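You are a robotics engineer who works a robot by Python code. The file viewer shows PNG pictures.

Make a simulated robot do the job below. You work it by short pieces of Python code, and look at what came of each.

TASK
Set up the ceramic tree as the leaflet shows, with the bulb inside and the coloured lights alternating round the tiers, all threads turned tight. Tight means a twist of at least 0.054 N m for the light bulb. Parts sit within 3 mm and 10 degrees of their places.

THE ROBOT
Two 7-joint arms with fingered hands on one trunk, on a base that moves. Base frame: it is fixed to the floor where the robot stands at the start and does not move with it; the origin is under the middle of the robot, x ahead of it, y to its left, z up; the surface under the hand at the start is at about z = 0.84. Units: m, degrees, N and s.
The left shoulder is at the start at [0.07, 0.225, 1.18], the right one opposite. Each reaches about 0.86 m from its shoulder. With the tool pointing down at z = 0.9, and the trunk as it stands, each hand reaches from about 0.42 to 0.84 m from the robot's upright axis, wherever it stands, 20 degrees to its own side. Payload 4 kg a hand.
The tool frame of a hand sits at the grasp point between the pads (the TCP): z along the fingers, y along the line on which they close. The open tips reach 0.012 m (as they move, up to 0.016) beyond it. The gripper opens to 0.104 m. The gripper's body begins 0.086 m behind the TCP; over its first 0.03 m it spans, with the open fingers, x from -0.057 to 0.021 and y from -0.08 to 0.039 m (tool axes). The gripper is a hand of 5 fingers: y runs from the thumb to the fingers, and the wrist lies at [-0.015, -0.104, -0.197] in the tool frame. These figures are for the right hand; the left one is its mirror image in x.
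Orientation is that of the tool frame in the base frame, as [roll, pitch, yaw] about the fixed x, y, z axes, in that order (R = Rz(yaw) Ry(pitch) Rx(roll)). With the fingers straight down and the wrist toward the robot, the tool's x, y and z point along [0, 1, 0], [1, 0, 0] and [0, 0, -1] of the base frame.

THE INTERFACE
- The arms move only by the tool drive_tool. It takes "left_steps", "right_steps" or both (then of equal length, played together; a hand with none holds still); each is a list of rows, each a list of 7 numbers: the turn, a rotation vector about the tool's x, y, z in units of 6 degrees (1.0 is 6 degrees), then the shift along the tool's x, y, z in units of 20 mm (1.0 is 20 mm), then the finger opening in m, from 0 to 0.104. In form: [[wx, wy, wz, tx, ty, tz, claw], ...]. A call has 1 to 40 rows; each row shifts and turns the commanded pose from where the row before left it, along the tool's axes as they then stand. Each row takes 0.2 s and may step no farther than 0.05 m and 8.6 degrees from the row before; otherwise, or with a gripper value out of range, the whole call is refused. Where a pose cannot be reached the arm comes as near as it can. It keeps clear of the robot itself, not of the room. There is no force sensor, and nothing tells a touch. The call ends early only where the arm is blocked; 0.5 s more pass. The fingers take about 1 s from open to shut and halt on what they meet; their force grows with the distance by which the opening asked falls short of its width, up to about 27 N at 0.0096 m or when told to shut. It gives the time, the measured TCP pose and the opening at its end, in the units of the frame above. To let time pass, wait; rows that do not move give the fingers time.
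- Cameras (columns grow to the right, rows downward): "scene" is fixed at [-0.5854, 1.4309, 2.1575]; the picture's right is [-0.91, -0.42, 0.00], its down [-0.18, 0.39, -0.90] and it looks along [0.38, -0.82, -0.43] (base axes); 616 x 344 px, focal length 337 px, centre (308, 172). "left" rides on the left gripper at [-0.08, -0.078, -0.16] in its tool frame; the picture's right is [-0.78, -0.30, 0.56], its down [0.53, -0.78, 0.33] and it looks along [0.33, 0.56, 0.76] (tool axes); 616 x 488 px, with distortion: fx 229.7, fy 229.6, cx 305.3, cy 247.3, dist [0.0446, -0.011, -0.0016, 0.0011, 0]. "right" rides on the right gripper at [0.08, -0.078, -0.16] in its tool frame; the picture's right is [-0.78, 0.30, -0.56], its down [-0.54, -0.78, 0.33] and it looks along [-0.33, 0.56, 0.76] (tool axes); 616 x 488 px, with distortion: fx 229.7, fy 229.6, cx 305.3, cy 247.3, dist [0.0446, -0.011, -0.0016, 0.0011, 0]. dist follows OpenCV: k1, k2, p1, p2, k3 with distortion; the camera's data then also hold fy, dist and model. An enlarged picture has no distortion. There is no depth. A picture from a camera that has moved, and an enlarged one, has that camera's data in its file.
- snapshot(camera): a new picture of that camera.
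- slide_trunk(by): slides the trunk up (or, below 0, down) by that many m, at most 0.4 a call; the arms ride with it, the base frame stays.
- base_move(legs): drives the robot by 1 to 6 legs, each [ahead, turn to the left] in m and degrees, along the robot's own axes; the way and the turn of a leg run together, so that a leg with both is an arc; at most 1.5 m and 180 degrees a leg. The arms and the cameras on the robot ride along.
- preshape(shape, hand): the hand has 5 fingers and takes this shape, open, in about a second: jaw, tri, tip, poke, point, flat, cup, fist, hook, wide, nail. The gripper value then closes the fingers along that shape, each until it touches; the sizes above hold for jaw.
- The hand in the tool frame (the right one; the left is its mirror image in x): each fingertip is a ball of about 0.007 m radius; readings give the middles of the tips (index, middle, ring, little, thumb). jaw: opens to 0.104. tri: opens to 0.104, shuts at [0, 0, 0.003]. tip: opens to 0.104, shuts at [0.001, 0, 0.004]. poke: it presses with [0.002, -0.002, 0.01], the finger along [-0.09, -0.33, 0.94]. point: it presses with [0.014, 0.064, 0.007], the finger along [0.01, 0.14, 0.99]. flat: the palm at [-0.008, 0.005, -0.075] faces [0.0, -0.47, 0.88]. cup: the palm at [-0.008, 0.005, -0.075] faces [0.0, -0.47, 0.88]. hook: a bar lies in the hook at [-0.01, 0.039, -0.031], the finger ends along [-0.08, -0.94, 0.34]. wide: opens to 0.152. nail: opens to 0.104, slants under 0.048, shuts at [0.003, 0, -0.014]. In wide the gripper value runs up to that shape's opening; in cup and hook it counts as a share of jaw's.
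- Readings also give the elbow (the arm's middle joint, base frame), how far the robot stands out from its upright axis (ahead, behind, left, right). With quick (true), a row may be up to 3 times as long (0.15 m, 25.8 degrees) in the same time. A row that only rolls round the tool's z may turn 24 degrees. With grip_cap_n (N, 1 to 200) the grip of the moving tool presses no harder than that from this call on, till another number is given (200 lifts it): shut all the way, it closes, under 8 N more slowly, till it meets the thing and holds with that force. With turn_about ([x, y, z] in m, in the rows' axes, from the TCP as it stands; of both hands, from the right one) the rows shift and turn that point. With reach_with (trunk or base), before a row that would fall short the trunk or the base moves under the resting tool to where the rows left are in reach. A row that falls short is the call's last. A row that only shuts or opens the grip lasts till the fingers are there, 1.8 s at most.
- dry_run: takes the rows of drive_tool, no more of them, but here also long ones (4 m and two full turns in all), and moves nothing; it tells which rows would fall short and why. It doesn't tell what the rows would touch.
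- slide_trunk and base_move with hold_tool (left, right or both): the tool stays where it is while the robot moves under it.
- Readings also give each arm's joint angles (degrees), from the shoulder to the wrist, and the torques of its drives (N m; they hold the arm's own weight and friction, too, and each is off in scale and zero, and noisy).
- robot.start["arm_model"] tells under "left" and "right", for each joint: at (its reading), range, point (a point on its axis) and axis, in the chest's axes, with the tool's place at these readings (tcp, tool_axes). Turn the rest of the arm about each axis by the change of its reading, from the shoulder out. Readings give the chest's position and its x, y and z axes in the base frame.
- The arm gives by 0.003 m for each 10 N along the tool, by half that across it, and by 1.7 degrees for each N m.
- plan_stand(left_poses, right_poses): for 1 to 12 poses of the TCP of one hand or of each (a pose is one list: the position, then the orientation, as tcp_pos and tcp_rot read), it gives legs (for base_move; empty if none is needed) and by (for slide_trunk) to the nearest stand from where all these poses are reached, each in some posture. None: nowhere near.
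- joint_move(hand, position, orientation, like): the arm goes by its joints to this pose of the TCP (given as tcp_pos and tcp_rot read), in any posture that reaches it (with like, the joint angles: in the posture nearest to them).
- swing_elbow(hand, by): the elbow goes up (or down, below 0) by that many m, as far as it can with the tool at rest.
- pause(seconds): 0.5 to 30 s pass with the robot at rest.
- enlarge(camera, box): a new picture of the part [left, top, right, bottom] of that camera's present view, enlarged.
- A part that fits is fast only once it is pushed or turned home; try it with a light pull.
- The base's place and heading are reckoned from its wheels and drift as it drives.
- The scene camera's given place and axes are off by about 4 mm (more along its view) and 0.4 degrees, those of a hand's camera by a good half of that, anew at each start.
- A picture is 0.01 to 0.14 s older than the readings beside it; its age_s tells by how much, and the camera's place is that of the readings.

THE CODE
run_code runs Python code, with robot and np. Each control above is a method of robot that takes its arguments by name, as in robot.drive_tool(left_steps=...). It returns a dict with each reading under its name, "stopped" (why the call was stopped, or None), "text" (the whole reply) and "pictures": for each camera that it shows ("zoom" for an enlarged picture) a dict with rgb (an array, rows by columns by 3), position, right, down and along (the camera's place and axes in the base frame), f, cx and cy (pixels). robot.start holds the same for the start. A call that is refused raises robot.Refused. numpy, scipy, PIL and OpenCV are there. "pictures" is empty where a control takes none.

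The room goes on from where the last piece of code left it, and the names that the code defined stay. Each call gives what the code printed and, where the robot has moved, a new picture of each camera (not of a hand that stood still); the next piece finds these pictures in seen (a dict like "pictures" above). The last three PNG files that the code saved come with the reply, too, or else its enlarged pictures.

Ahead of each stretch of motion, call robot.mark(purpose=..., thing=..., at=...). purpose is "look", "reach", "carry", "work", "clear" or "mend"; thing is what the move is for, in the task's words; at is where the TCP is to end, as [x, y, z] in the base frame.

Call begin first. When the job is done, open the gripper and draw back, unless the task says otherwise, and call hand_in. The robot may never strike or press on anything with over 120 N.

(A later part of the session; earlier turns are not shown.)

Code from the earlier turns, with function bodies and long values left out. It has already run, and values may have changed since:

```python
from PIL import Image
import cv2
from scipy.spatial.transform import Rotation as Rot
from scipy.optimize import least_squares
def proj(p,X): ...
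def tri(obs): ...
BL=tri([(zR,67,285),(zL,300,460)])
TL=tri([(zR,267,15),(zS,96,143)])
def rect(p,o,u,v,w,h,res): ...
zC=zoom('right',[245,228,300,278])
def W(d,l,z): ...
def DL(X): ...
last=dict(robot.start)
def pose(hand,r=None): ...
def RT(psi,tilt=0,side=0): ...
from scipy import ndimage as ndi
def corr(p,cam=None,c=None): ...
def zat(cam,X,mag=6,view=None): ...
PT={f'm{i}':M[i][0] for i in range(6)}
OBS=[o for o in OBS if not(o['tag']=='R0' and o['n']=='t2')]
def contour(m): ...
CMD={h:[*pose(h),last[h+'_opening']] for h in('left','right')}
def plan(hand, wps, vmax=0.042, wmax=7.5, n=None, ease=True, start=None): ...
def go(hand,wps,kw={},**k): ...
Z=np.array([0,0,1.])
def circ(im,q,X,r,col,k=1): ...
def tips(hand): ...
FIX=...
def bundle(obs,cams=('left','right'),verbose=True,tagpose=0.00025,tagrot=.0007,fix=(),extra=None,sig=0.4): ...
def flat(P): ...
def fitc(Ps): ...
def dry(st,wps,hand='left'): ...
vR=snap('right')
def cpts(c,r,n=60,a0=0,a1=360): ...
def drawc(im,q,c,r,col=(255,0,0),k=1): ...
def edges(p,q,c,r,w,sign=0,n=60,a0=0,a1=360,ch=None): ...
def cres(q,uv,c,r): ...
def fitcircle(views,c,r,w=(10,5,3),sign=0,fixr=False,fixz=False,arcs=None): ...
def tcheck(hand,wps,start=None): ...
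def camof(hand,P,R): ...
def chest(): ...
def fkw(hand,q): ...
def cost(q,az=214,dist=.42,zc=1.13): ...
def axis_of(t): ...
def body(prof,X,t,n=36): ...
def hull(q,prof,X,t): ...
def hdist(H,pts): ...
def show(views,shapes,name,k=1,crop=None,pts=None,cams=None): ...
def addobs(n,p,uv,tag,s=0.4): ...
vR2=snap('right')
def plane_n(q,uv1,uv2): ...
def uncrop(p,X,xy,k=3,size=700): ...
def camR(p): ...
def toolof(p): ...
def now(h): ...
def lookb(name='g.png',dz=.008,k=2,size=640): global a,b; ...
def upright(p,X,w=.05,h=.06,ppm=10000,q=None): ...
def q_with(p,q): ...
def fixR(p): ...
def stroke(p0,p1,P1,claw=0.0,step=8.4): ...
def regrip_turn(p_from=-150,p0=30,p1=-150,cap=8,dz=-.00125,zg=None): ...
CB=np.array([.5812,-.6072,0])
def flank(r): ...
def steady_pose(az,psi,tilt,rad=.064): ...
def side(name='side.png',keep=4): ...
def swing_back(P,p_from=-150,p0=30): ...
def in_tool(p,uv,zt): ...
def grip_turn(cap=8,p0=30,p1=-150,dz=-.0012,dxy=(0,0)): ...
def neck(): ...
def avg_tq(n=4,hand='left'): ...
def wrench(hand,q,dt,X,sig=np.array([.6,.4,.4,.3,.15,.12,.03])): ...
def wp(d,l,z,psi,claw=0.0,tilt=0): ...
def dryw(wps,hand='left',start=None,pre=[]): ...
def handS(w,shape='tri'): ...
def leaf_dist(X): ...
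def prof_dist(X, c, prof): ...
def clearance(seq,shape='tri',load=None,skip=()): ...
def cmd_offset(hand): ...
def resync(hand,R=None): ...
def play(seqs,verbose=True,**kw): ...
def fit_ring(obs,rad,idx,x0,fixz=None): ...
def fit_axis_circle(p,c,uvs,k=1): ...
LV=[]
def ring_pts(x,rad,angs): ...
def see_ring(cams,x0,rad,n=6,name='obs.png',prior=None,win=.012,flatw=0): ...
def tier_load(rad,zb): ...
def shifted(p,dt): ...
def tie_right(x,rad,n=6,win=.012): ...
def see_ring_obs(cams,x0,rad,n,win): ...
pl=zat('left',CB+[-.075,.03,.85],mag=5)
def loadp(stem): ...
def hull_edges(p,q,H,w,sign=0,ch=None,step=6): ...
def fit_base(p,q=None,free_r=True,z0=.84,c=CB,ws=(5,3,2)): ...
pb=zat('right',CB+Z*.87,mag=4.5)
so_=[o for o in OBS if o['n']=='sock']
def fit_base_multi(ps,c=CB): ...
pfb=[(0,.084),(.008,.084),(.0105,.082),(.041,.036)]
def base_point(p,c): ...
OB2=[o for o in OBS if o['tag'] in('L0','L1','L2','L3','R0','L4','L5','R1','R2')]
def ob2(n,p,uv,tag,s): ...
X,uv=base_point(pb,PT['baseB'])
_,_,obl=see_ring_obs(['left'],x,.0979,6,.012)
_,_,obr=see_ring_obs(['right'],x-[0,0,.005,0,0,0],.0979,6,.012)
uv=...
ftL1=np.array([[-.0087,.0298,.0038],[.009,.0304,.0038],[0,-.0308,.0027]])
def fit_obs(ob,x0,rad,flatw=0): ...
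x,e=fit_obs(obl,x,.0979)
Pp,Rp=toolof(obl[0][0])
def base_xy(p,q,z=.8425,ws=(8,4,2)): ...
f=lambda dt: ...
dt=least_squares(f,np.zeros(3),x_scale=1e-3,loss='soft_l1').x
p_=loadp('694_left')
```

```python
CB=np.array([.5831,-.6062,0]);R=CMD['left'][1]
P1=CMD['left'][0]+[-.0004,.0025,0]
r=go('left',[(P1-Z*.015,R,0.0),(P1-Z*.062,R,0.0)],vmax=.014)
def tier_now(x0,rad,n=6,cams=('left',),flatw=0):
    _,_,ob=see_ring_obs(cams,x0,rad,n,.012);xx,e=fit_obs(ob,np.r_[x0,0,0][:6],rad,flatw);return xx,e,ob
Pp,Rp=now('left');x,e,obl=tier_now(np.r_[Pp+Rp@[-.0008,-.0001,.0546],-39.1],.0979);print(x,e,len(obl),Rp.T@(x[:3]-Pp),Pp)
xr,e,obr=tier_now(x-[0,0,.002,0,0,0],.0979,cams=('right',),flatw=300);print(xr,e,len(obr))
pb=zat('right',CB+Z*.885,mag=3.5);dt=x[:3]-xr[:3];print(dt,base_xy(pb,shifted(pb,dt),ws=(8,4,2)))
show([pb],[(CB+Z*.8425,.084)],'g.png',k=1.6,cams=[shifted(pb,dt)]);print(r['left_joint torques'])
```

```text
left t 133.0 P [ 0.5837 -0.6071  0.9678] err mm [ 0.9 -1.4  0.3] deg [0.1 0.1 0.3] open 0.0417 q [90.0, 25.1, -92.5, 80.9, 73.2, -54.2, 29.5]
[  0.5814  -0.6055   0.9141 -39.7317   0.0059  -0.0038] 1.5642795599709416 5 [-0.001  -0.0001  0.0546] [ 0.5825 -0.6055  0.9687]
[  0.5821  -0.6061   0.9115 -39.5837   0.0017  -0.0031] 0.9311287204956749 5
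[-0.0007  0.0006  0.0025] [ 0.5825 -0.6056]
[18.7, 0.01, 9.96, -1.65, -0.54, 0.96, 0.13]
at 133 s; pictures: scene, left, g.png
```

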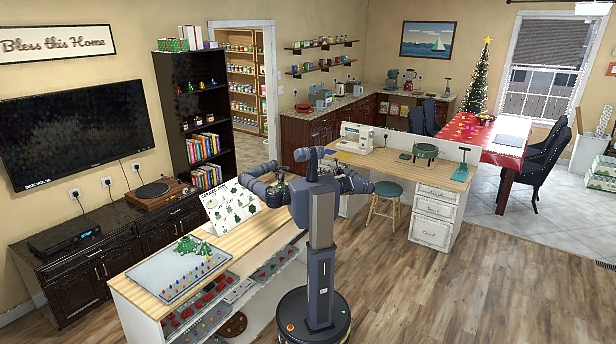

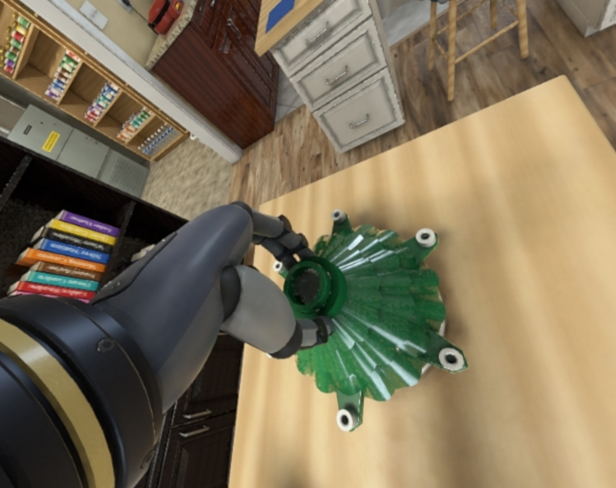

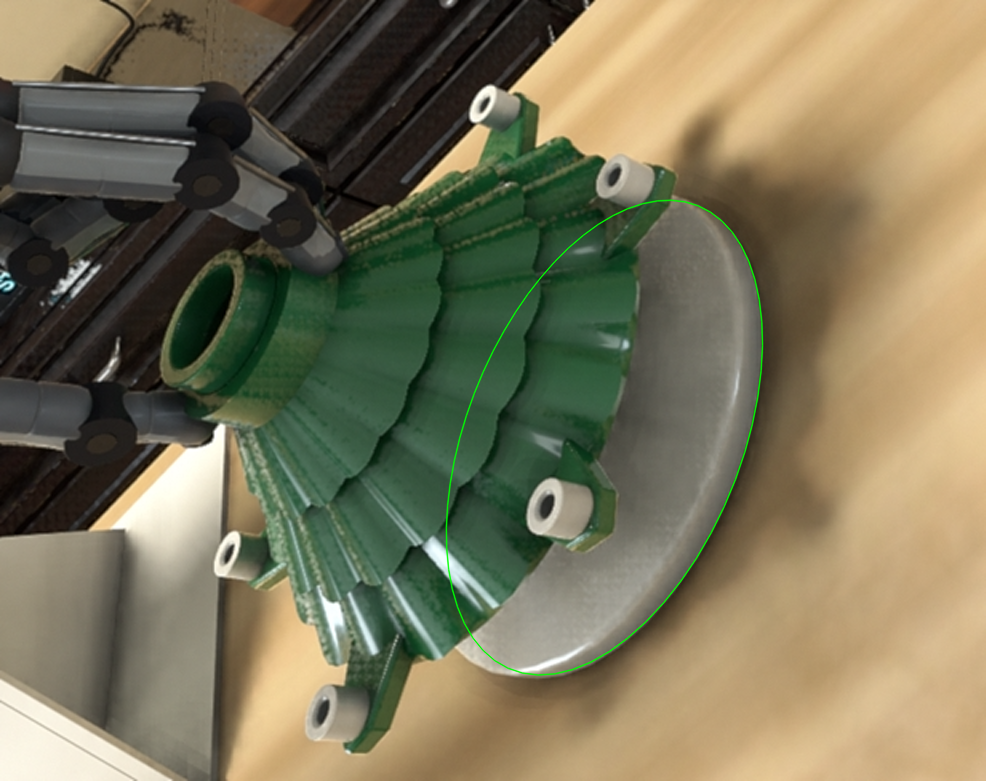

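```python
def force(tq_ref,hand='left'):
    P=pose(hand)[0];w,_=wrench(hand,np.array(last[hand+'_joint angles']),np.array(last[hand+'_joint torques'])-tq_ref,P,sig=np.array([.6,.5,.5,.3,.15,.12,.05]));return w[:3].round(1)
tq_free=np.array(last['left_joint torques'])
def tier_state(rad=.0979,n=6):
    global x
    Pp,Rp=now('left');x,e,obl=tier_now(np.r_[Pp+Rp@tin,x[3]],rad,n)
    xr,e2,obr=tier_now(x-[0,0,.002,0,0,0],rad,n,cams=('right',),flatw=300)
    print('L',x[:4],'tilt',np.degrees(x[4:]).round(1),'in tool',Rp.T@(x[:3]-Pp),round(e,1),len(obl),'| R',xr[:3],np.degrees(xr[4:]).round(1),round(e2,1),len(obr),'| F',force(tq_free))
    return xr
tin=np.array([-.001,-.0001,.0546])
robot.mark(purpose='work',thing='bottom tier',at=[0.583,-0.606,0.95])
r=go('left',[(CMD['left'][0]+[.0007,0,-.005],R,0.0),(CMD['left'][0]+[.0007,0,-.016],R,0.0)],vmax=.005)
xr=tier_state()
pb=zat('right',CB+Z*.885,mag=3.5);show([pb],[],'g.png',k=1.3)
```

```text
left t 134.3 P [ 0.5825 -0.6064  0.9533] err mm [-1.  -0.7  1.8] deg [0.  0.  0.3] open 0.0417 q [88.5, 24.9, -92.8, 80.4, 71.8, -53.0, 29.8]
L [  0.583   -0.6064   0.8979 -39.3631] tilt [ 0.5 -1.1] in tool [-0.0004 -0.0003  0.0545] 0.1 4 | R [ 0.5835 -0.6065  0.8972] [ 0.2 -0.8] 4.4 5 | F [-1.7 -0.7 -2.7]
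at 134 s; pictures: scene, left, g.png
```

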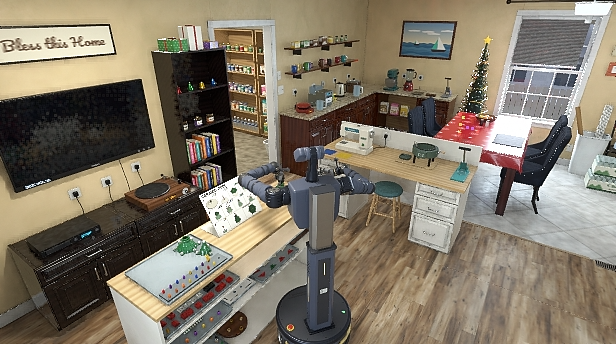

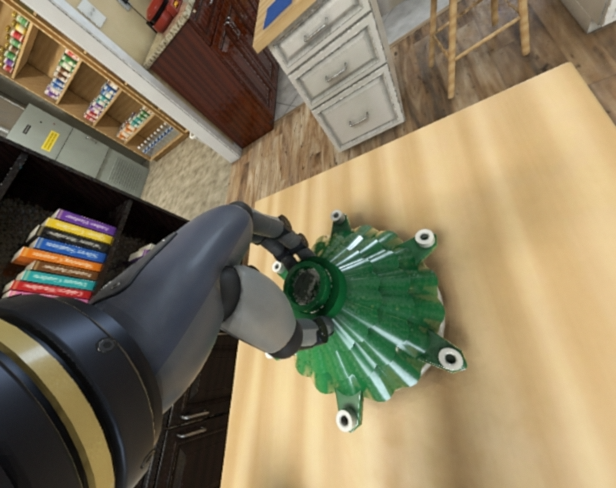

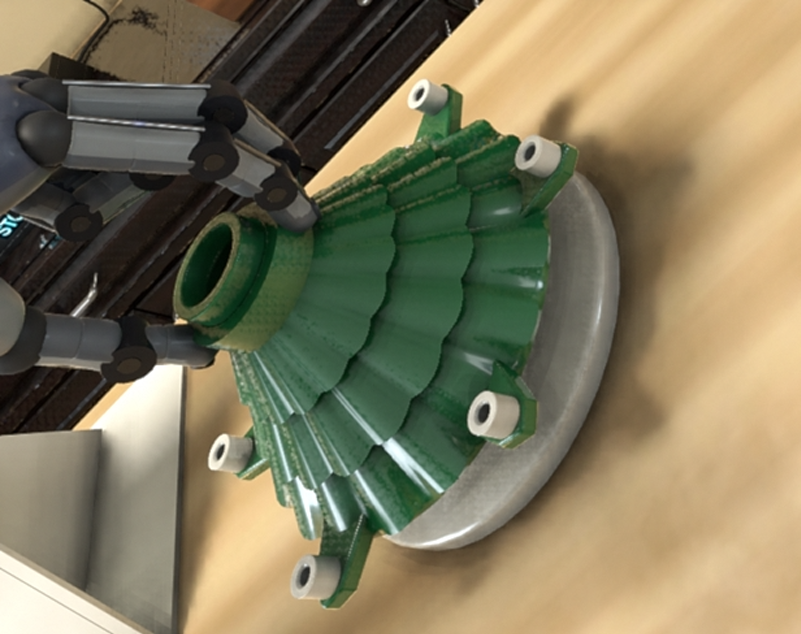

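```python
u_l=np.array([-0.166,-0.986,0]);v_l=TL[0]-BL[0];v_l-=u_l*(v_l@u_l);v_l/=np.linalg.norm(v_l)
LF=rect(zC,BL[0]+u_l*0.155+v_l*.008,u_l,v_l,0.065,0.085,0.00008)
Image.fromarray(LF).save('g.png');print(LF.shape)
```

```text
(1063, 813, 3)
at 134 s; pictures: g.png
```

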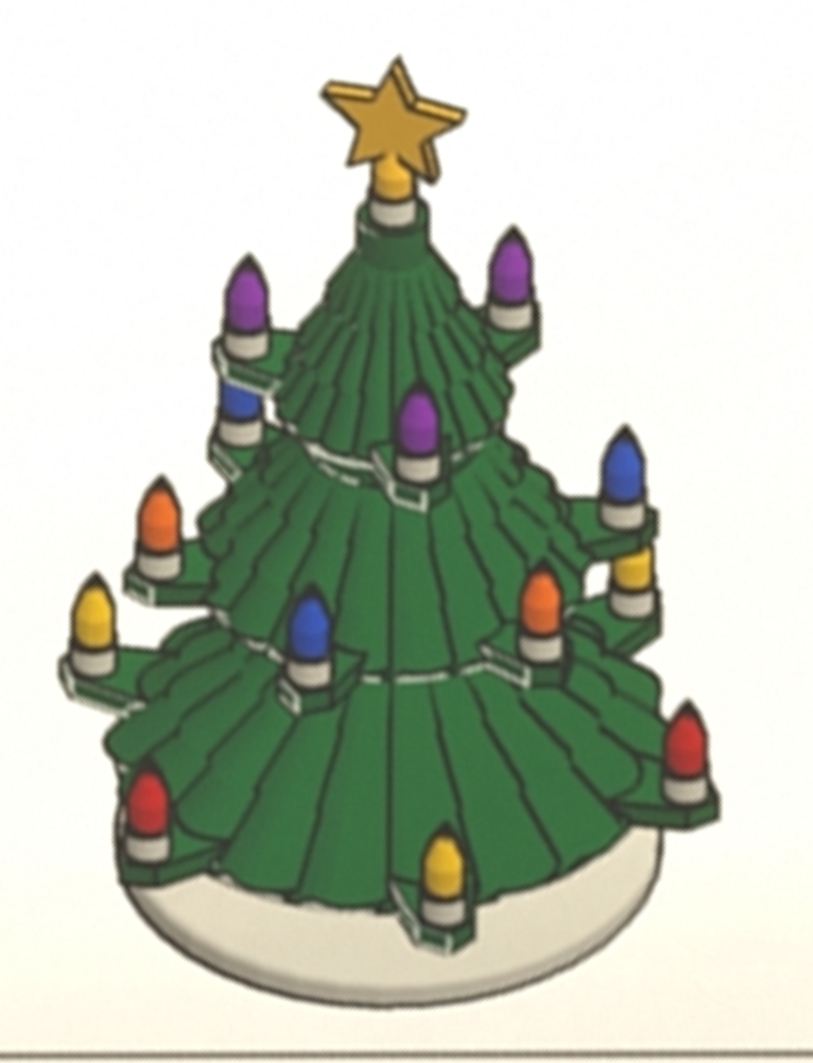

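```python
r=go('left',[(CMD['left'][0]+[0,0,-.007],R,0.0)],vmax=.003)
xr=tier_state();print(r['left_fingertips'])
pb=zat('right',CB+Z*.885,mag=3.5);show([pb],[],'g.png',k=1.3)
```

```text
left t 135.3 P [ 0.5852 -0.6044  0.9515] err mm [1.7 1.3 7. ] deg [-0.3  0.1  0.3] open 0.0419 q [88.2, 25.1, -92.8, 80.6, 71.4, -52.6, 29.9]
L [  0.5827  -0.6046   0.898  -39.3583] tilt [ 0.2 -0. ] in tool [-0.0011 -0.0004  0.0538] 1.1 5 | R [ 0.5837 -0.6057  0.8986] [-0.   0.1] 0.4 5 | F [ -2.2  -0.4 -12. ]
[[-0.0084, 0.0296, 0.0037], [0.0088, 0.0283, 0.0036], [0.025, -0.0038, -0.0651], [0.0371, -0.0063, -0.071], [0.0015, -0.0319, 0.003]]
at 135 s; pictures: scene, g.png
```

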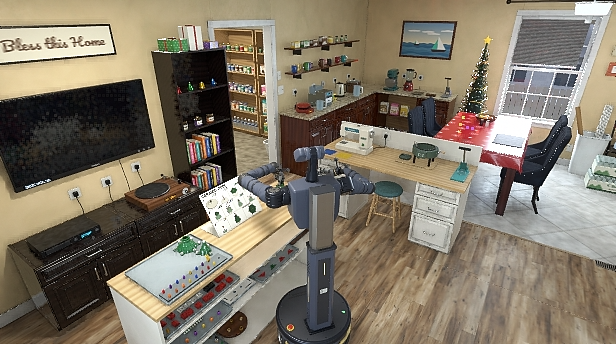

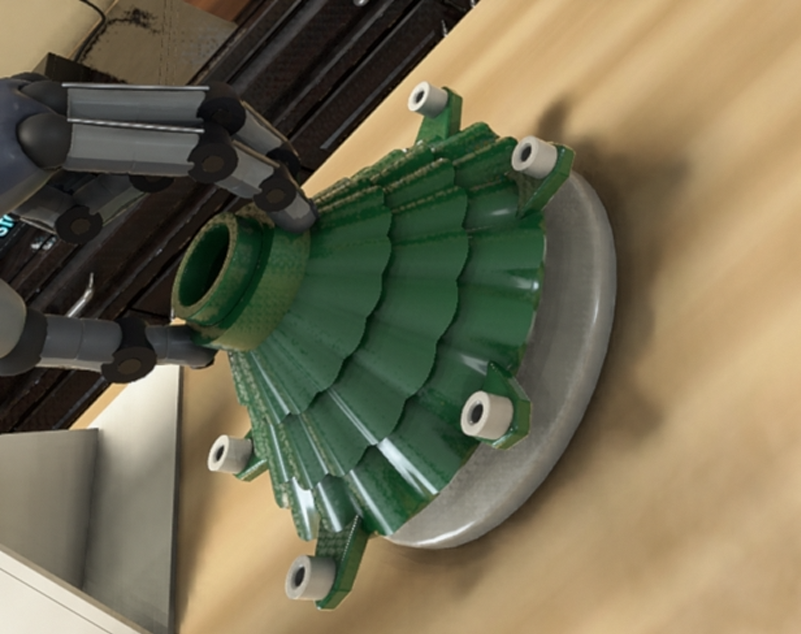

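```python
def base_z(p,q,xy,ws=(8,4,2),z=.8425):
    y=np.array([z])
    for w in ws:
        E=hull_edges(p,q,hull(q,pfb,np.r_[xy,y],[0,0]),w,-1)
        y=least_squares(lambda y:hdist(hull(q,pfb,np.r_[xy,y],[0,0]),E),y,x_scale=1e-3,loss='cauchy',f_scale=.4,diff_step=1e-4).x
    return y[0]
zb=base_z(pb,corr(pb),xr[:2]);print('base bottom',zb,'sockets over it',xr[2]-zb)
# plateau and collar over the base bottom, from the earlier right picture
p_=loadp('803_zoom');p_['cam']='right';X,_=base_point(p_,CB);print(X)
show([p_],[(X+Z*.036,.036),(X+Z*.0453,.0197),(X+Z*.0547,.0103)],'g.png',k=4,crop=(X+Z*.04,900))
pz=zat('right',xr[:3]+[-.09,-.035,-.01]);show([pz],[(xr[:3]-Z*.0185,.088),(xr[:3]+Z*.0012,.0979)],'g2.png',k=1.5)
```

```text
base bottom 0.841679857584826 sockets over it 0.05695613584792836
[ 0.5802 -0.6086  0.8433]
at 135 s; pictures: g.png, g2.png
```

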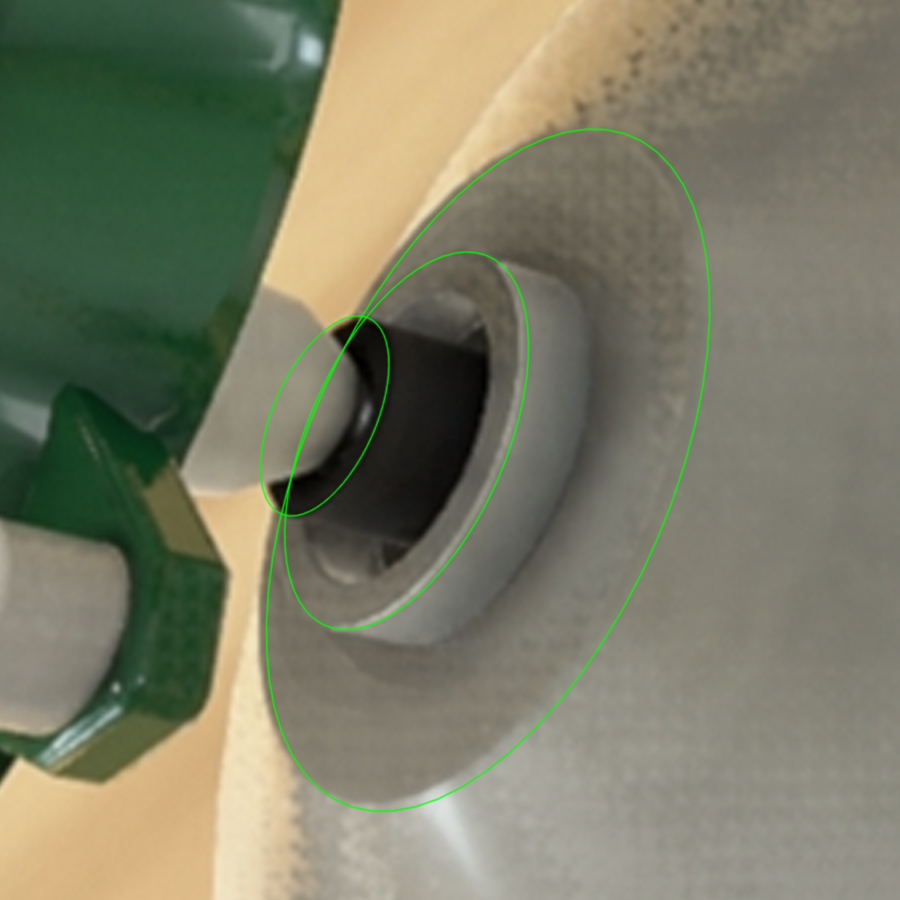

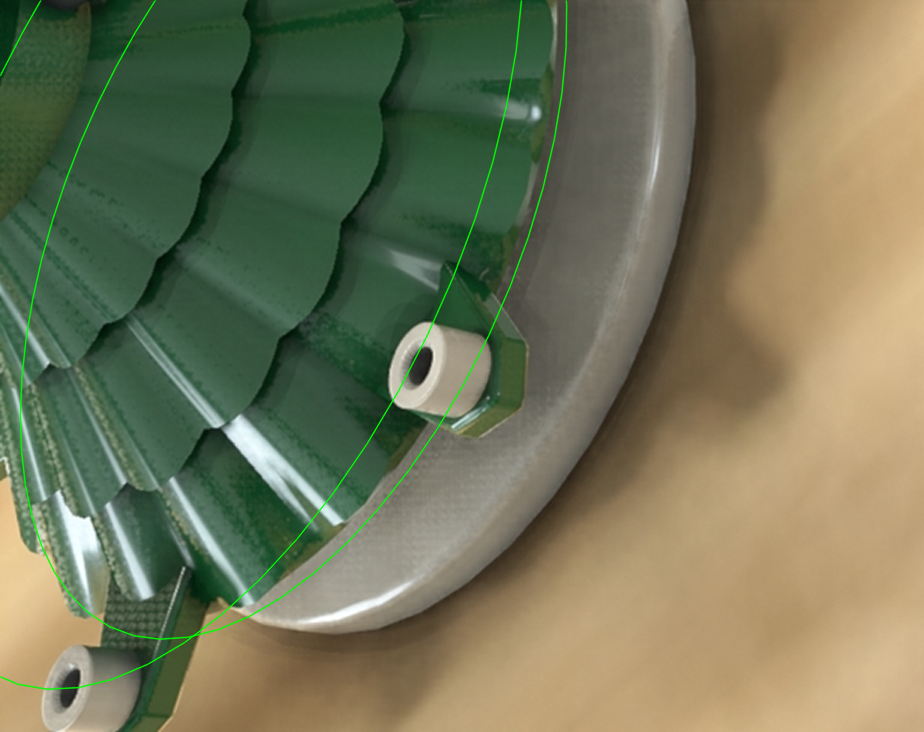

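```python
r=go('left',[(CMD['left'][0]+[0,0,-.006],R,0.0)],vmax=.003,kw=dict(grip_cap_n=27))
xr=tier_state();print(r['left_fingertips'])
pb=zat('right',CB+Z*.885,mag=3.5);show([pb],[],'g.png',k=1.3)
zb=base_z(pb,corr(pb),xr[:2]);print('base bottom',zb,'sockets over it',xr[2]-zb)
```

```text
left t 136.3 P [ 0.5857 -0.6057  0.9525] err mm [ 2.2  0.  14. ] deg [-0.6 -0.1  0.3] open 0.0405 q [87.9, 25.0, -92.7, 80.2, 71.1, -52.3, 29.9]
L [  0.5832  -0.6056   0.8981 -39.4532] tilt [ 0.2 -0.1] in tool [-0.0015 -0.0008  0.0531] 1.2 5 | R [ 0.5835 -0.6066  0.8986] [0. 0.] 0.4 5 | F [ -2.9  -5.4 -21.2]
[[-0.0091, 0.029, 0.0043], [0.0102, 0.0285, 0.0029], [0.025, -0.0038, -0.0651], [0.0371, -0.0063, -0.071], [-0.0002, -0.031, 0.0028]]
base bottom 0.84167718453866 sockets over it 0.05688961277069071
at 136 s; pictures: scene, g.png
```

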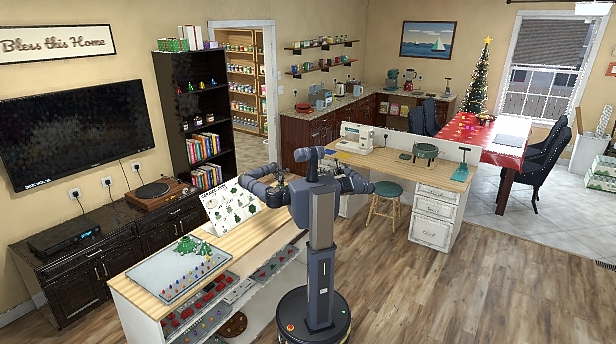

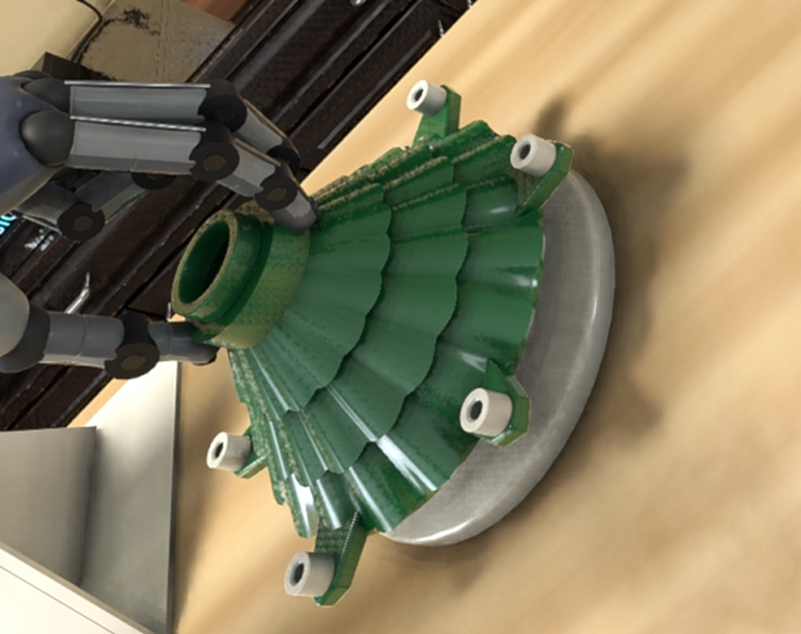

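```python
P1=CMD['left'][0].copy();P1[2]=.9585;P1[:2]+=[.0003,0]
r=go('left',[(P1,R,0.0)],vmax=.005,kw=dict(grip_cap_n=20))
xr=tier_state()
pb2=zat('right',CB+Z*.885,mag=3.5)
zb=base_z(pb2,corr(pb2),xr[:2]);print('base bottom',zb,'sockets over it',xr[2]-zb)
show([pb,pb2],[],'g.png',k=1.2)
```

```text
left t 137.8 P [ 0.5853 -0.6063  0.959 ] err mm [ 1.5 -0.6  0.5] deg [0.  0.  0.3] open 0.0411 q [88.6, 25.3, -92.0, 80.9, 71.9, -53.7, 29.5]
L [  0.5836  -0.6054   0.9047 -38.4348] tilt [ 0.4 -1.6] in tool [-0.0009 -0.0001  0.0545] 1.3 5 | R [ 0.5835 -0.6056  0.9044] [ 0.1 -1.4] 7.6 5 | F [-0.6  1.7  0.3]
base bottom 0.8422138316501641 sockets over it 0.06223069290796002
at 138 s; pictures: scene, left, g.png
```

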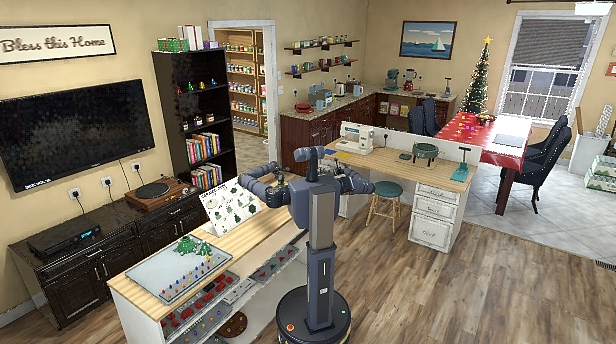

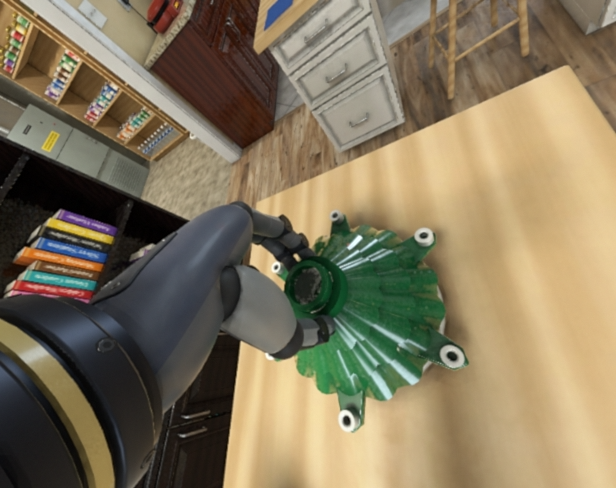

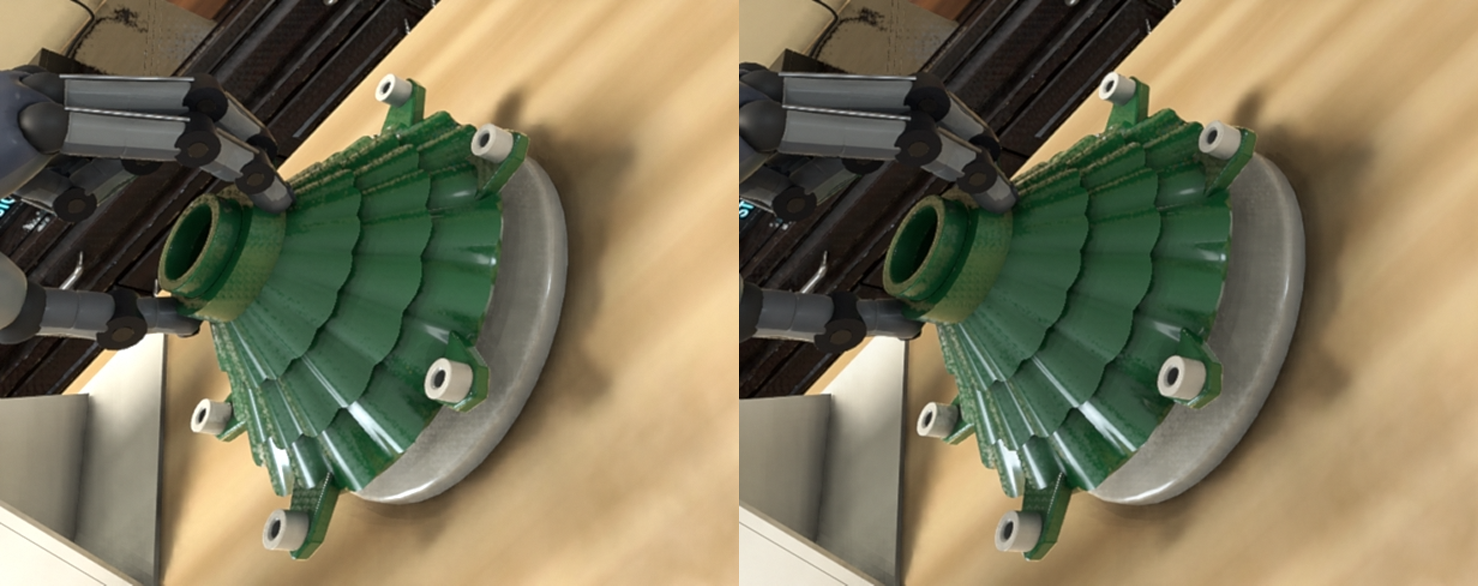

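```python
robot.mark(purpose='work',thing='bottom tier',at=[0.583,-0.606,0.95])
r=go('left',[(CMD['left'][0]+Z*.008,R,0.0)],vmax=.005)
xr=tier_state()
xr,e2,obr=tier_now(x,.0979,cams=('right',),flatw=0);print(xr,np.degrees(xr[4:]),e2)
pb=zat('right',CB+Z*.885,mag=3.5);dt=x[:3]-xr[:3];print(dt,'base',base_xy(pb,shifted(pb,dt)),base_xy(pb,corr(pb),z=.8417))
```

```text
left t 138.7 P [ 0.5844 -0.606   0.9683] err mm [ 0.6 -0.3  1.8] deg [0.1 0.1 0.3] open 0.0411 q [90.1, 25.2, -92.8, 80.8, 73.4, -53.9, 29.4]
L [  0.583   -0.6045   0.9128 -39.2888] tilt [ 0.7 -1. ] in tool [-0.0008 -0.0004  0.0545] 1.1 5 | R [ 0.5835 -0.6052  0.9137] [ 0.4 -1.1] 5.5 5 | F [-0.  -0.5 -0.1]
[  0.5836  -0.605    0.9137 -39.1723   0.0089  -0.0206] [ 0.5114 -1.1798] 0.18797998376763303
[-0.0006  0.0006 -0.0009] base [ 0.5821 -0.6065] [ 0.5845 -0.606 ]
at 139 s; pictures: scene, left, 936_zoom.png, 937_zoom.png, 939_zoom.png
```

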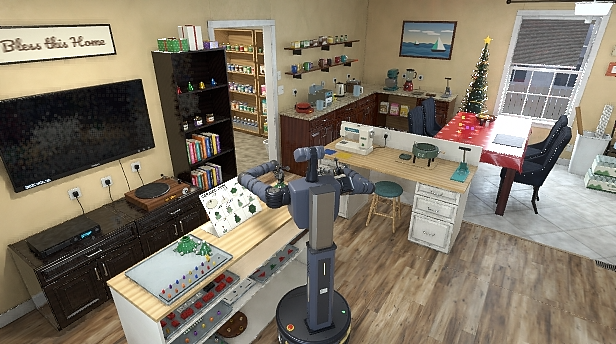

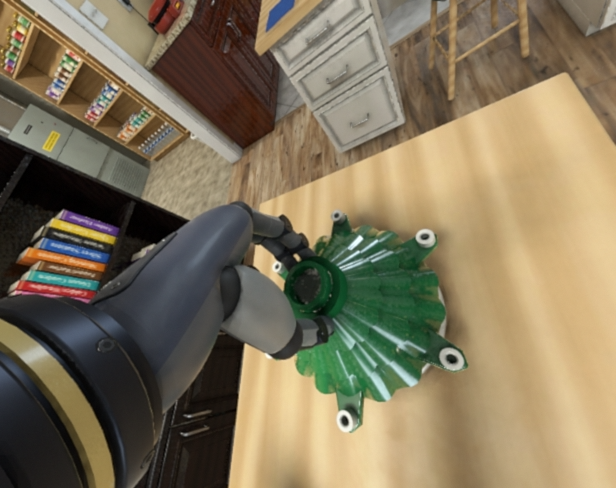

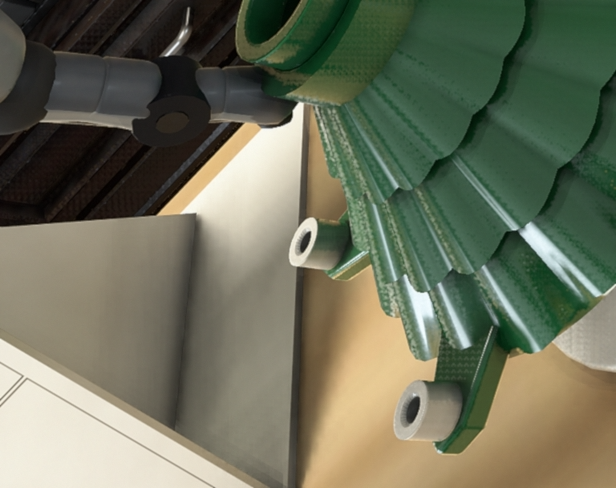

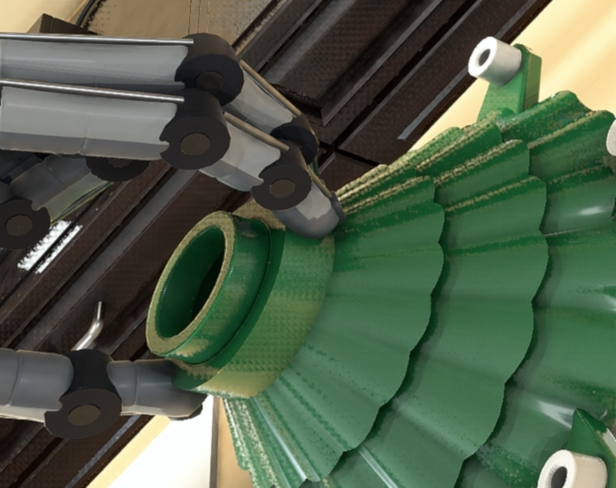

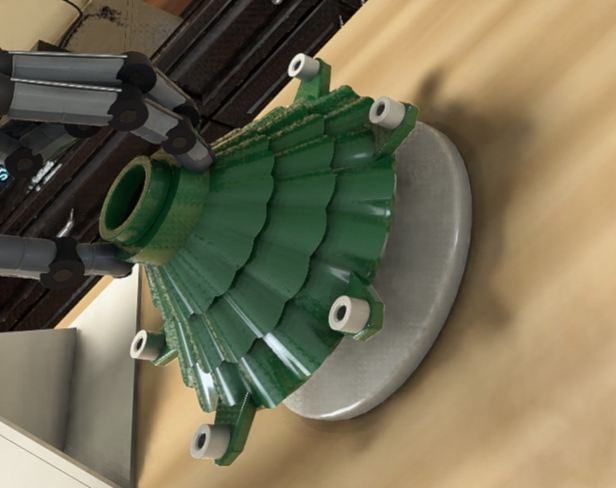

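```python
dR=Rot.from_rotvec(np.radians([-.55,1.15,0])).as_matrix();R2=dR@R
piv=CMD['left'][0]-Z*.073;P2=piv+dR@(Z*.073)+[0,-.001,0];print(P2-CMD['left'][0])
r=go('left',[(P2,R2,0.0),(P2-Z*.013,R2,0.0)],vmax=.003,wmax=.7,kw=dict(grip_cap_n=27))
xr=tier_state()
P3=P2.copy();P3[2]=.933
r=go('left',[(P3,R2,0.0)],vmax=.004)
xr=tier_state()
pb=zat('right',CB+Z*.885,mag=3.5);zb=base_z(pb,corr(pb),xr[:2]);print('base bottom',zb,'sockets over it',xr[2]-zb)
show([pb],[],'g.png',k=1.2)
```

```text
[ 0.0015 -0.0003 -0.    ]
left t 140.6 P [ 0.5867 -0.6057  0.9543] err mm [1.4 0.3 0.8] deg [ 0.3  0.  -0. ] open 0.0393 q [88.3, 25.5, -92.5, 80.0, 73.4, -52.3, 28.5]
L [  0.5843  -0.6046   0.8993 -39.5772] tilt [0.6 0.3] in tool [-0.0014 -0.0004  0.0546] 0.3 5 | R [ 0.5844 -0.606   0.9006] [0.2 0.2] 1.1 5 | F [ 0.  -1.4 -1. ]
left t 142.4 P [ 0.5863 -0.6071  0.9516] err mm [ 1.  -1.1 18.6] deg [-0.8 -0.3  0.2] open 0.0395 q [87.4, 25.4, -92.2, 79.6, 72.2, -51.3, 28.7]
L [  0.5833  -0.6073   0.8981 -39.5301] tilt [0.3 0. ] in tool [-0.0013 -0.0014  0.0528] 1.4 5 | R [ 0.5849 -0.6057  0.8998] [0. 0.] 0.3 5 | F [ -1.2  -5.6 -25. ]
base bottom 0.842248139409237 sockets over it 0.057587802929532805
at 142 s; pictures: scene, left, g.png
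```

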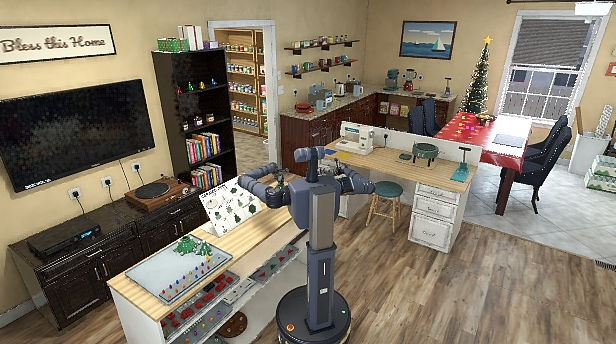

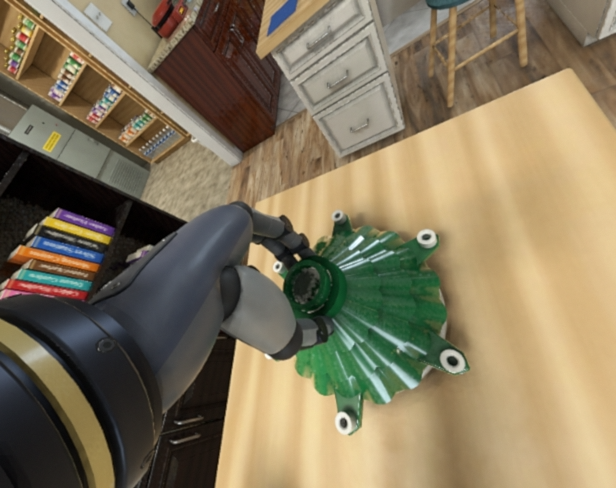

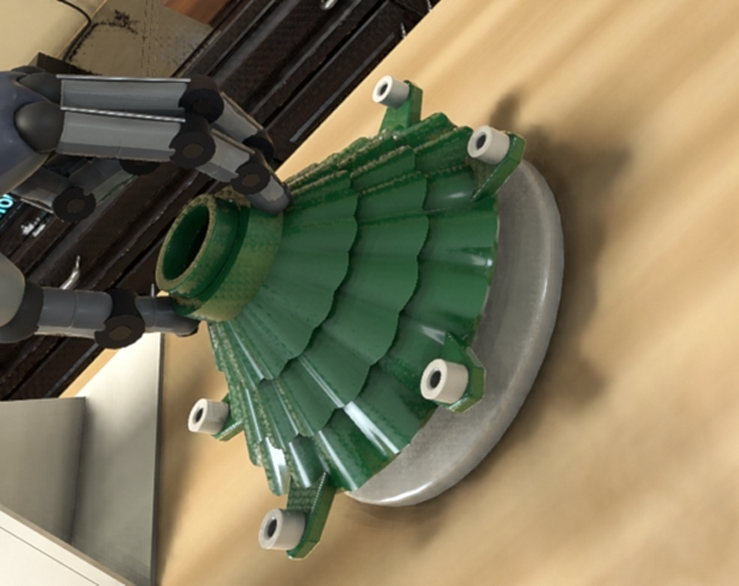

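```python
P3=P2.copy();P3[2]=.9552
r=go('left',[(P3,R2,0.0)],vmax=.006)
xr=tier_state()
pb=zat('right',CB+Z*.885,mag=3.5);zb=base_z(pb,corr(pb),xr[:2]);print('base bottom',zb,'sockets over it',xr[2]-zb)
show([pb],[],'g.png',k=1.2)
```

```text
left t 143.9 P [ 0.5871 -0.6066  0.9559] err mm [ 1.8 -0.6  0.7] deg [-0.1  0.1  0.2] open 0.0396 q [88.0, 25.6, -91.7, 80.2, 72.9, -52.7, 28.6]
L [  0.5841  -0.6064   0.9006 -39.8609] tilt [ 0.4 -0. ] in tool [-0.001  -0.0008  0.0544] 0.6 5 | R [ 0.585  -0.6073  0.9014] [0.1 0.1] 0.8 5 | F [-0.  -1.   0.2]
base bottom 0.8407460916537515 sockets over it 0.060610746437877894
at 144 s; pictures: scene, left, g.png
```

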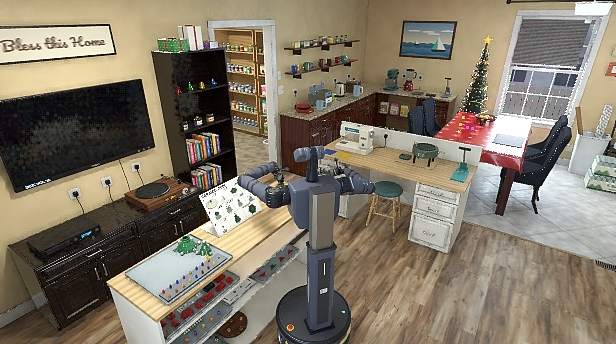

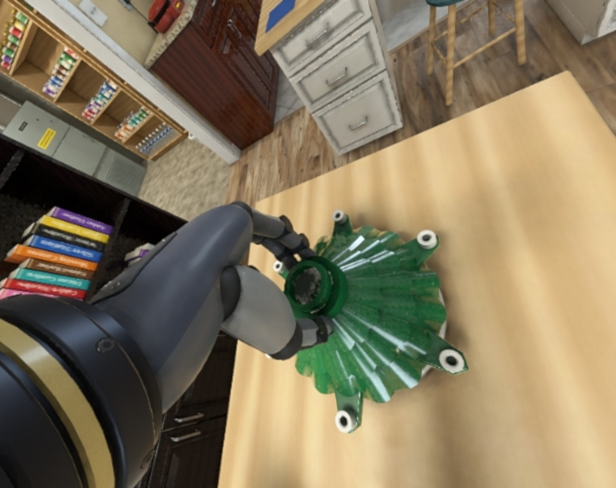

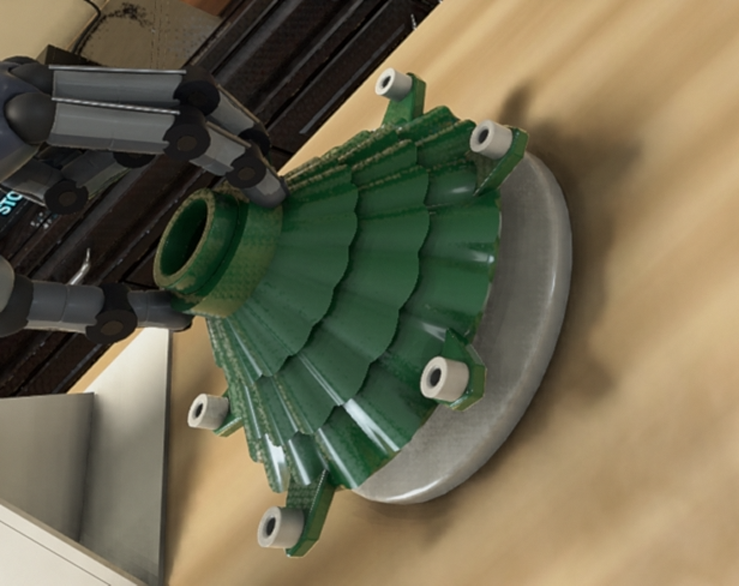

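```python
P3=P2.copy();P3[2]=.9495
r=go('left',[(P3,R2,0.0)],vmax=.004)
robot.mark(purpose='clear',thing='bottom tier',at=[0.585,-0.606,1.0])
r=play({'left':[(P3+Z*.002,R2,0.076)]+plan('left',[(P3+Z*.05,RT(-68),.07)],start=[P3+Z*.002,R2,.076],vmax=.025)})
x=np.array([.584,-.606,.898,-39.5,0,0])
xl,e,obl=tier_now(x,.0979);xr,e2,obr=tier_now(x,.0979,cams=('right',));print(xl,e,len(obl),xr,e2,len(obr))
pb=zat('right',CB+Z*.9,mag=3.5);zb=base_z(pb,corr(pb),xr[:2]);print('base bottom',zb,'sockets over it',xr[2]-zb)
show([pb,LV[2],LV[3]],[],'g.png',k=1)
```

```text
left t 144.9 P [ 0.5863 -0.6059  0.9526] err mm [1.  0.1 3.1] deg [-0.2  0.1  0.3] open 0.0395 q [87.1, 25.5, -91.9, 79.9, 72.0, -51.9, 28.9]
left t 147.0 P [ 0.5869 -0.607   0.9999] err mm [ 1.6 -1.   0.4] deg [-0.3 -0.1  0.2] open 0.0697 q [91.1, 25.3, -89.4, 80.4, 74.6, -57.2, 27.7]
[  0.5824  -0.6053   0.8988 -40.0233   0.0019   0.0034] 2.3083138332455064 5 [  0.5841  -0.6071   0.8985 -39.8647   0.0001   0.0028] 0.8589420381009631 5
base bottom 0.8411986009557282 sockets over it 0.05734229365935184
at 147 s; pictures: scene, left, g.png
```

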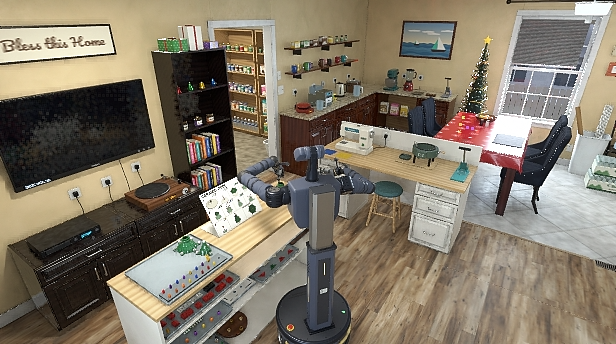

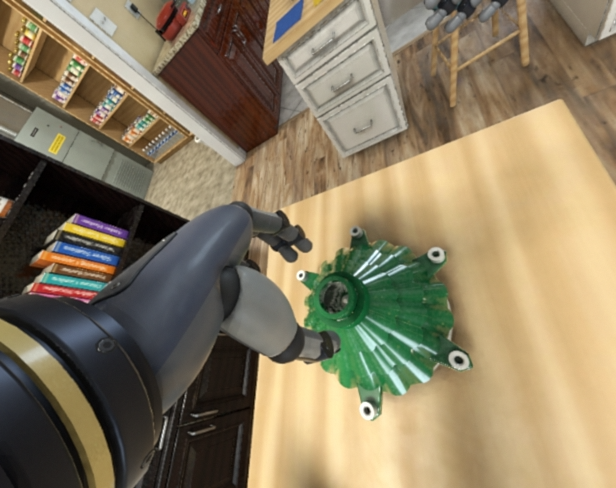

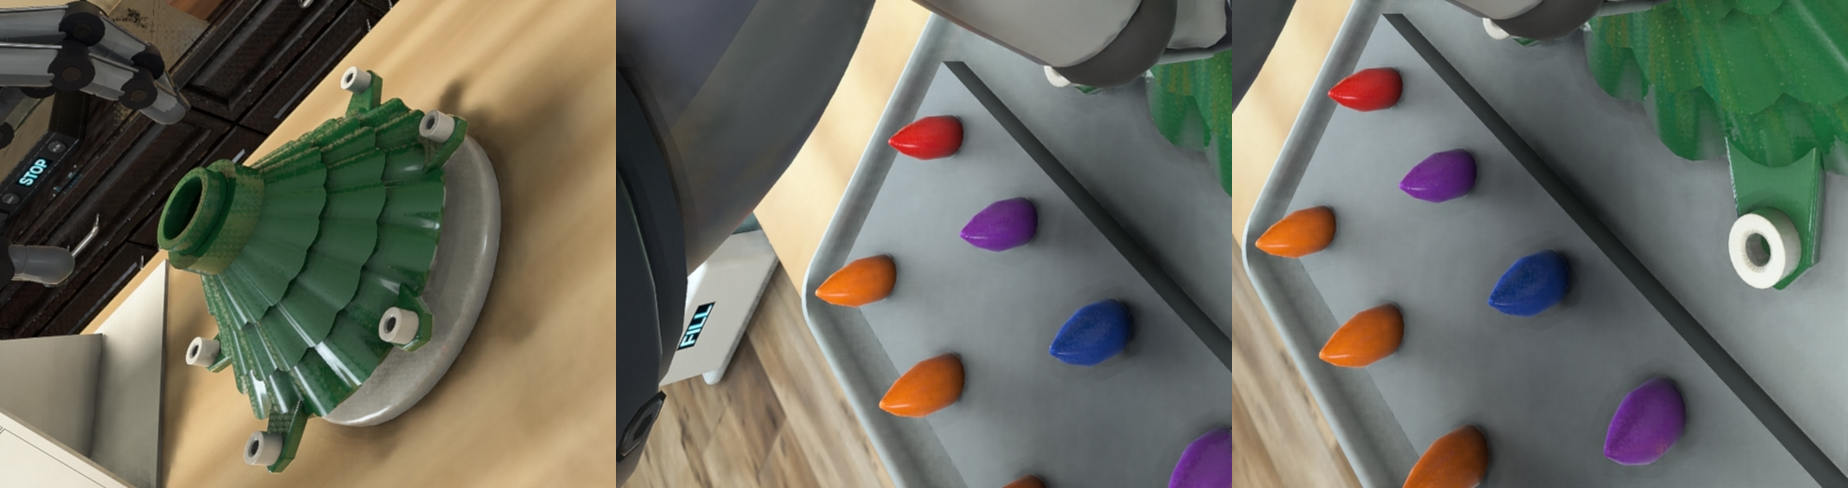

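```python
def lmask(p,kind):
    im=cv2.GaussianBlur(p['rgb'],(0,0),0.6).astype(np.float32)/255;hsv=cv2.cvtColor(im,cv2.COLOR_RGB2HSV);h,s,v=hsv[...,0],hsv[...,1],hsv[...,2]
    lo,hi=dict(r=(-20,12),o=(12,36),y=(38,64),b=(205,250),p=(258,315))[kind]
    h=np.where(h>335,h-360,h)
    return (h>=lo)&(h<hi)&(s>dict(r=.55,o=.62,y=.58,b=.55,p=.42)[kind])&(v>0.1)
def light_pts(p,q,X,t,kind,prof,grow=.003):
    H=hull(q,prof,X,t);sc=p['f']/np.linalg.norm(X-q['position'])
    roi=np.zeros(p['rgb'].shape[:2],np.uint8);cv2.fillPoly(roi,[np.round(H).astype(np.int32)],1)
    g=max(1,int(grow*sc));big=cv2.dilate(roi,cv2.getStructuringElement(cv2.MORPH_ELLIPSE,(2*g+1,2*g+1)))>0
    m=ndi.binary_opening(lmask(p,kind)&big,iterations=1);lab,n=ndi.label(m)
    if n==0: return np.zeros((0,2))
    keep=[i for i in range(1,n+1) if ((lab==i)&(roi>0)).sum()>0.03*roi.sum()]
    out=[]
    for i in keep:
        mm=ndi.binary_fill_holes(ndi.binary_closing(lab==i,iterations=2));c=contour(mm)[::6]
        k=(c[:,0]>2)&(c[:,1]>2)&(c[:,0]<mm.shape[1]-3)&(c[:,1]<mm.shape[0]-3);out.append(c[k])
    return np.vstack(out) if out else np.zeros((0,2))
COL={'F':'yrrbyooo','B':'*pbypbpr'}
LP={}
for row,d in(('F',.4795),('B',.530)):
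    for i in range(8): LP[f'{row}{i}']=W(d,.646-.0423*(7-i),.8545)
prof0=[(0,.0052),(.004,.0060),(.009,.0065),(.015,.0058),(.021,.0036),(.027,.0003)]
data=[]
for j,p_ in enumerate(LV):
    q=corr(p_)
    for n,X in LP.items():
        k=COL[n[0]][int(n[1])]
        if k=='*': continue
        H=hull(q,prof0,X,[0,0])
        if H.min()<5 or H[:,0].max()>610 or H[:,1].max()>482: continue
        c=light_pts(p_,q,X,[0,0],k,prof0,.006)
        if len(c)>20: data.append((j,n,c))
names=sorted({d[1] for d in data});print([(d[0],d[1]) for d in data])
hs=np.array([0,.003,.006,.009,.012,.015,.018,.021,.024])
def unpack(y): return list(zip(hs,y[:9]))+[(y[9],.0003)],y[10],y[11:].reshape(-1,2)
def f(y):
    pr,z0,xy=unpack(y)
    return np.r_[np.concatenate([hdist(hull(corr(LV[j]),pr,np.r_[xy[names.index(n)],z0],[0,0]),c[::2]) for j,n,c in data]),np.diff(y[:9],2)/.001,(z0-.8545)/.0005]
y0=np.r_[np.interp(hs,*np.array(prof0).T),.027,.8545,np.concatenate([LP[n][:2] for n in names])]
s=least_squares(f,y0,x_scale=1e-3,loss='soft_l1',diff_step=None,max_nfev=30);pr,z0,xy=unpack(s.x);print(np.array(pr)*1e3,z0,np.median(np.abs(s.fun)))
for n,v_ in zip(names,xy): print(n,DL(np.r_[v_,z0]))
show([LV[1],LV[3]],[(pr,np.r_[v_,z0],[0,0]) for v_ in xy],'g.png',k=1.5)
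```

```text
[(0, 'F6'), (0, 'F7'), (0, 'B5'), (0, 'B6'), (0, 'B7'), (1, 'F5'), (1, 'F6'), (1, 'B4'), (1, 'B5'), (1, 'B6'), (2, 'F6'), (2, 'F7'), (2, 'B5'), (2, 'B6'), (2, 'B7'), (3, 'F6'), (3, 'F7'), (3, 'B4'), (3, 'B5'), (3, 'B6'), (3, 'B7')]
[[ 0.      4.946 ]
 [ 3.      5.424 ]
 [ 6.      5.9081]
 [ 9.      6.112 ]
 [12.      6.0013]
 [15.      5.2306]
 [18.      4.4599]
 [21.      3.357 ]
 [24.      1.8379]
 [26.5315  0.3   ]] 0.8519601027887739 0.5280725731446978
B4 [0.525  0.5231 0.852 ]
B5 [0.5248 0.5655 0.852 ]
B6 [0.5244 0.6079 0.852 ]
B7 [0.5238 0.6507 0.852 ]
F5 [0.4742 0.5652 0.852 ]
F6 [0.4734 0.6075 0.852 ]
F7 [0.4729 0.6501 0.852 ]
at 147 s; pictures: g.png
```

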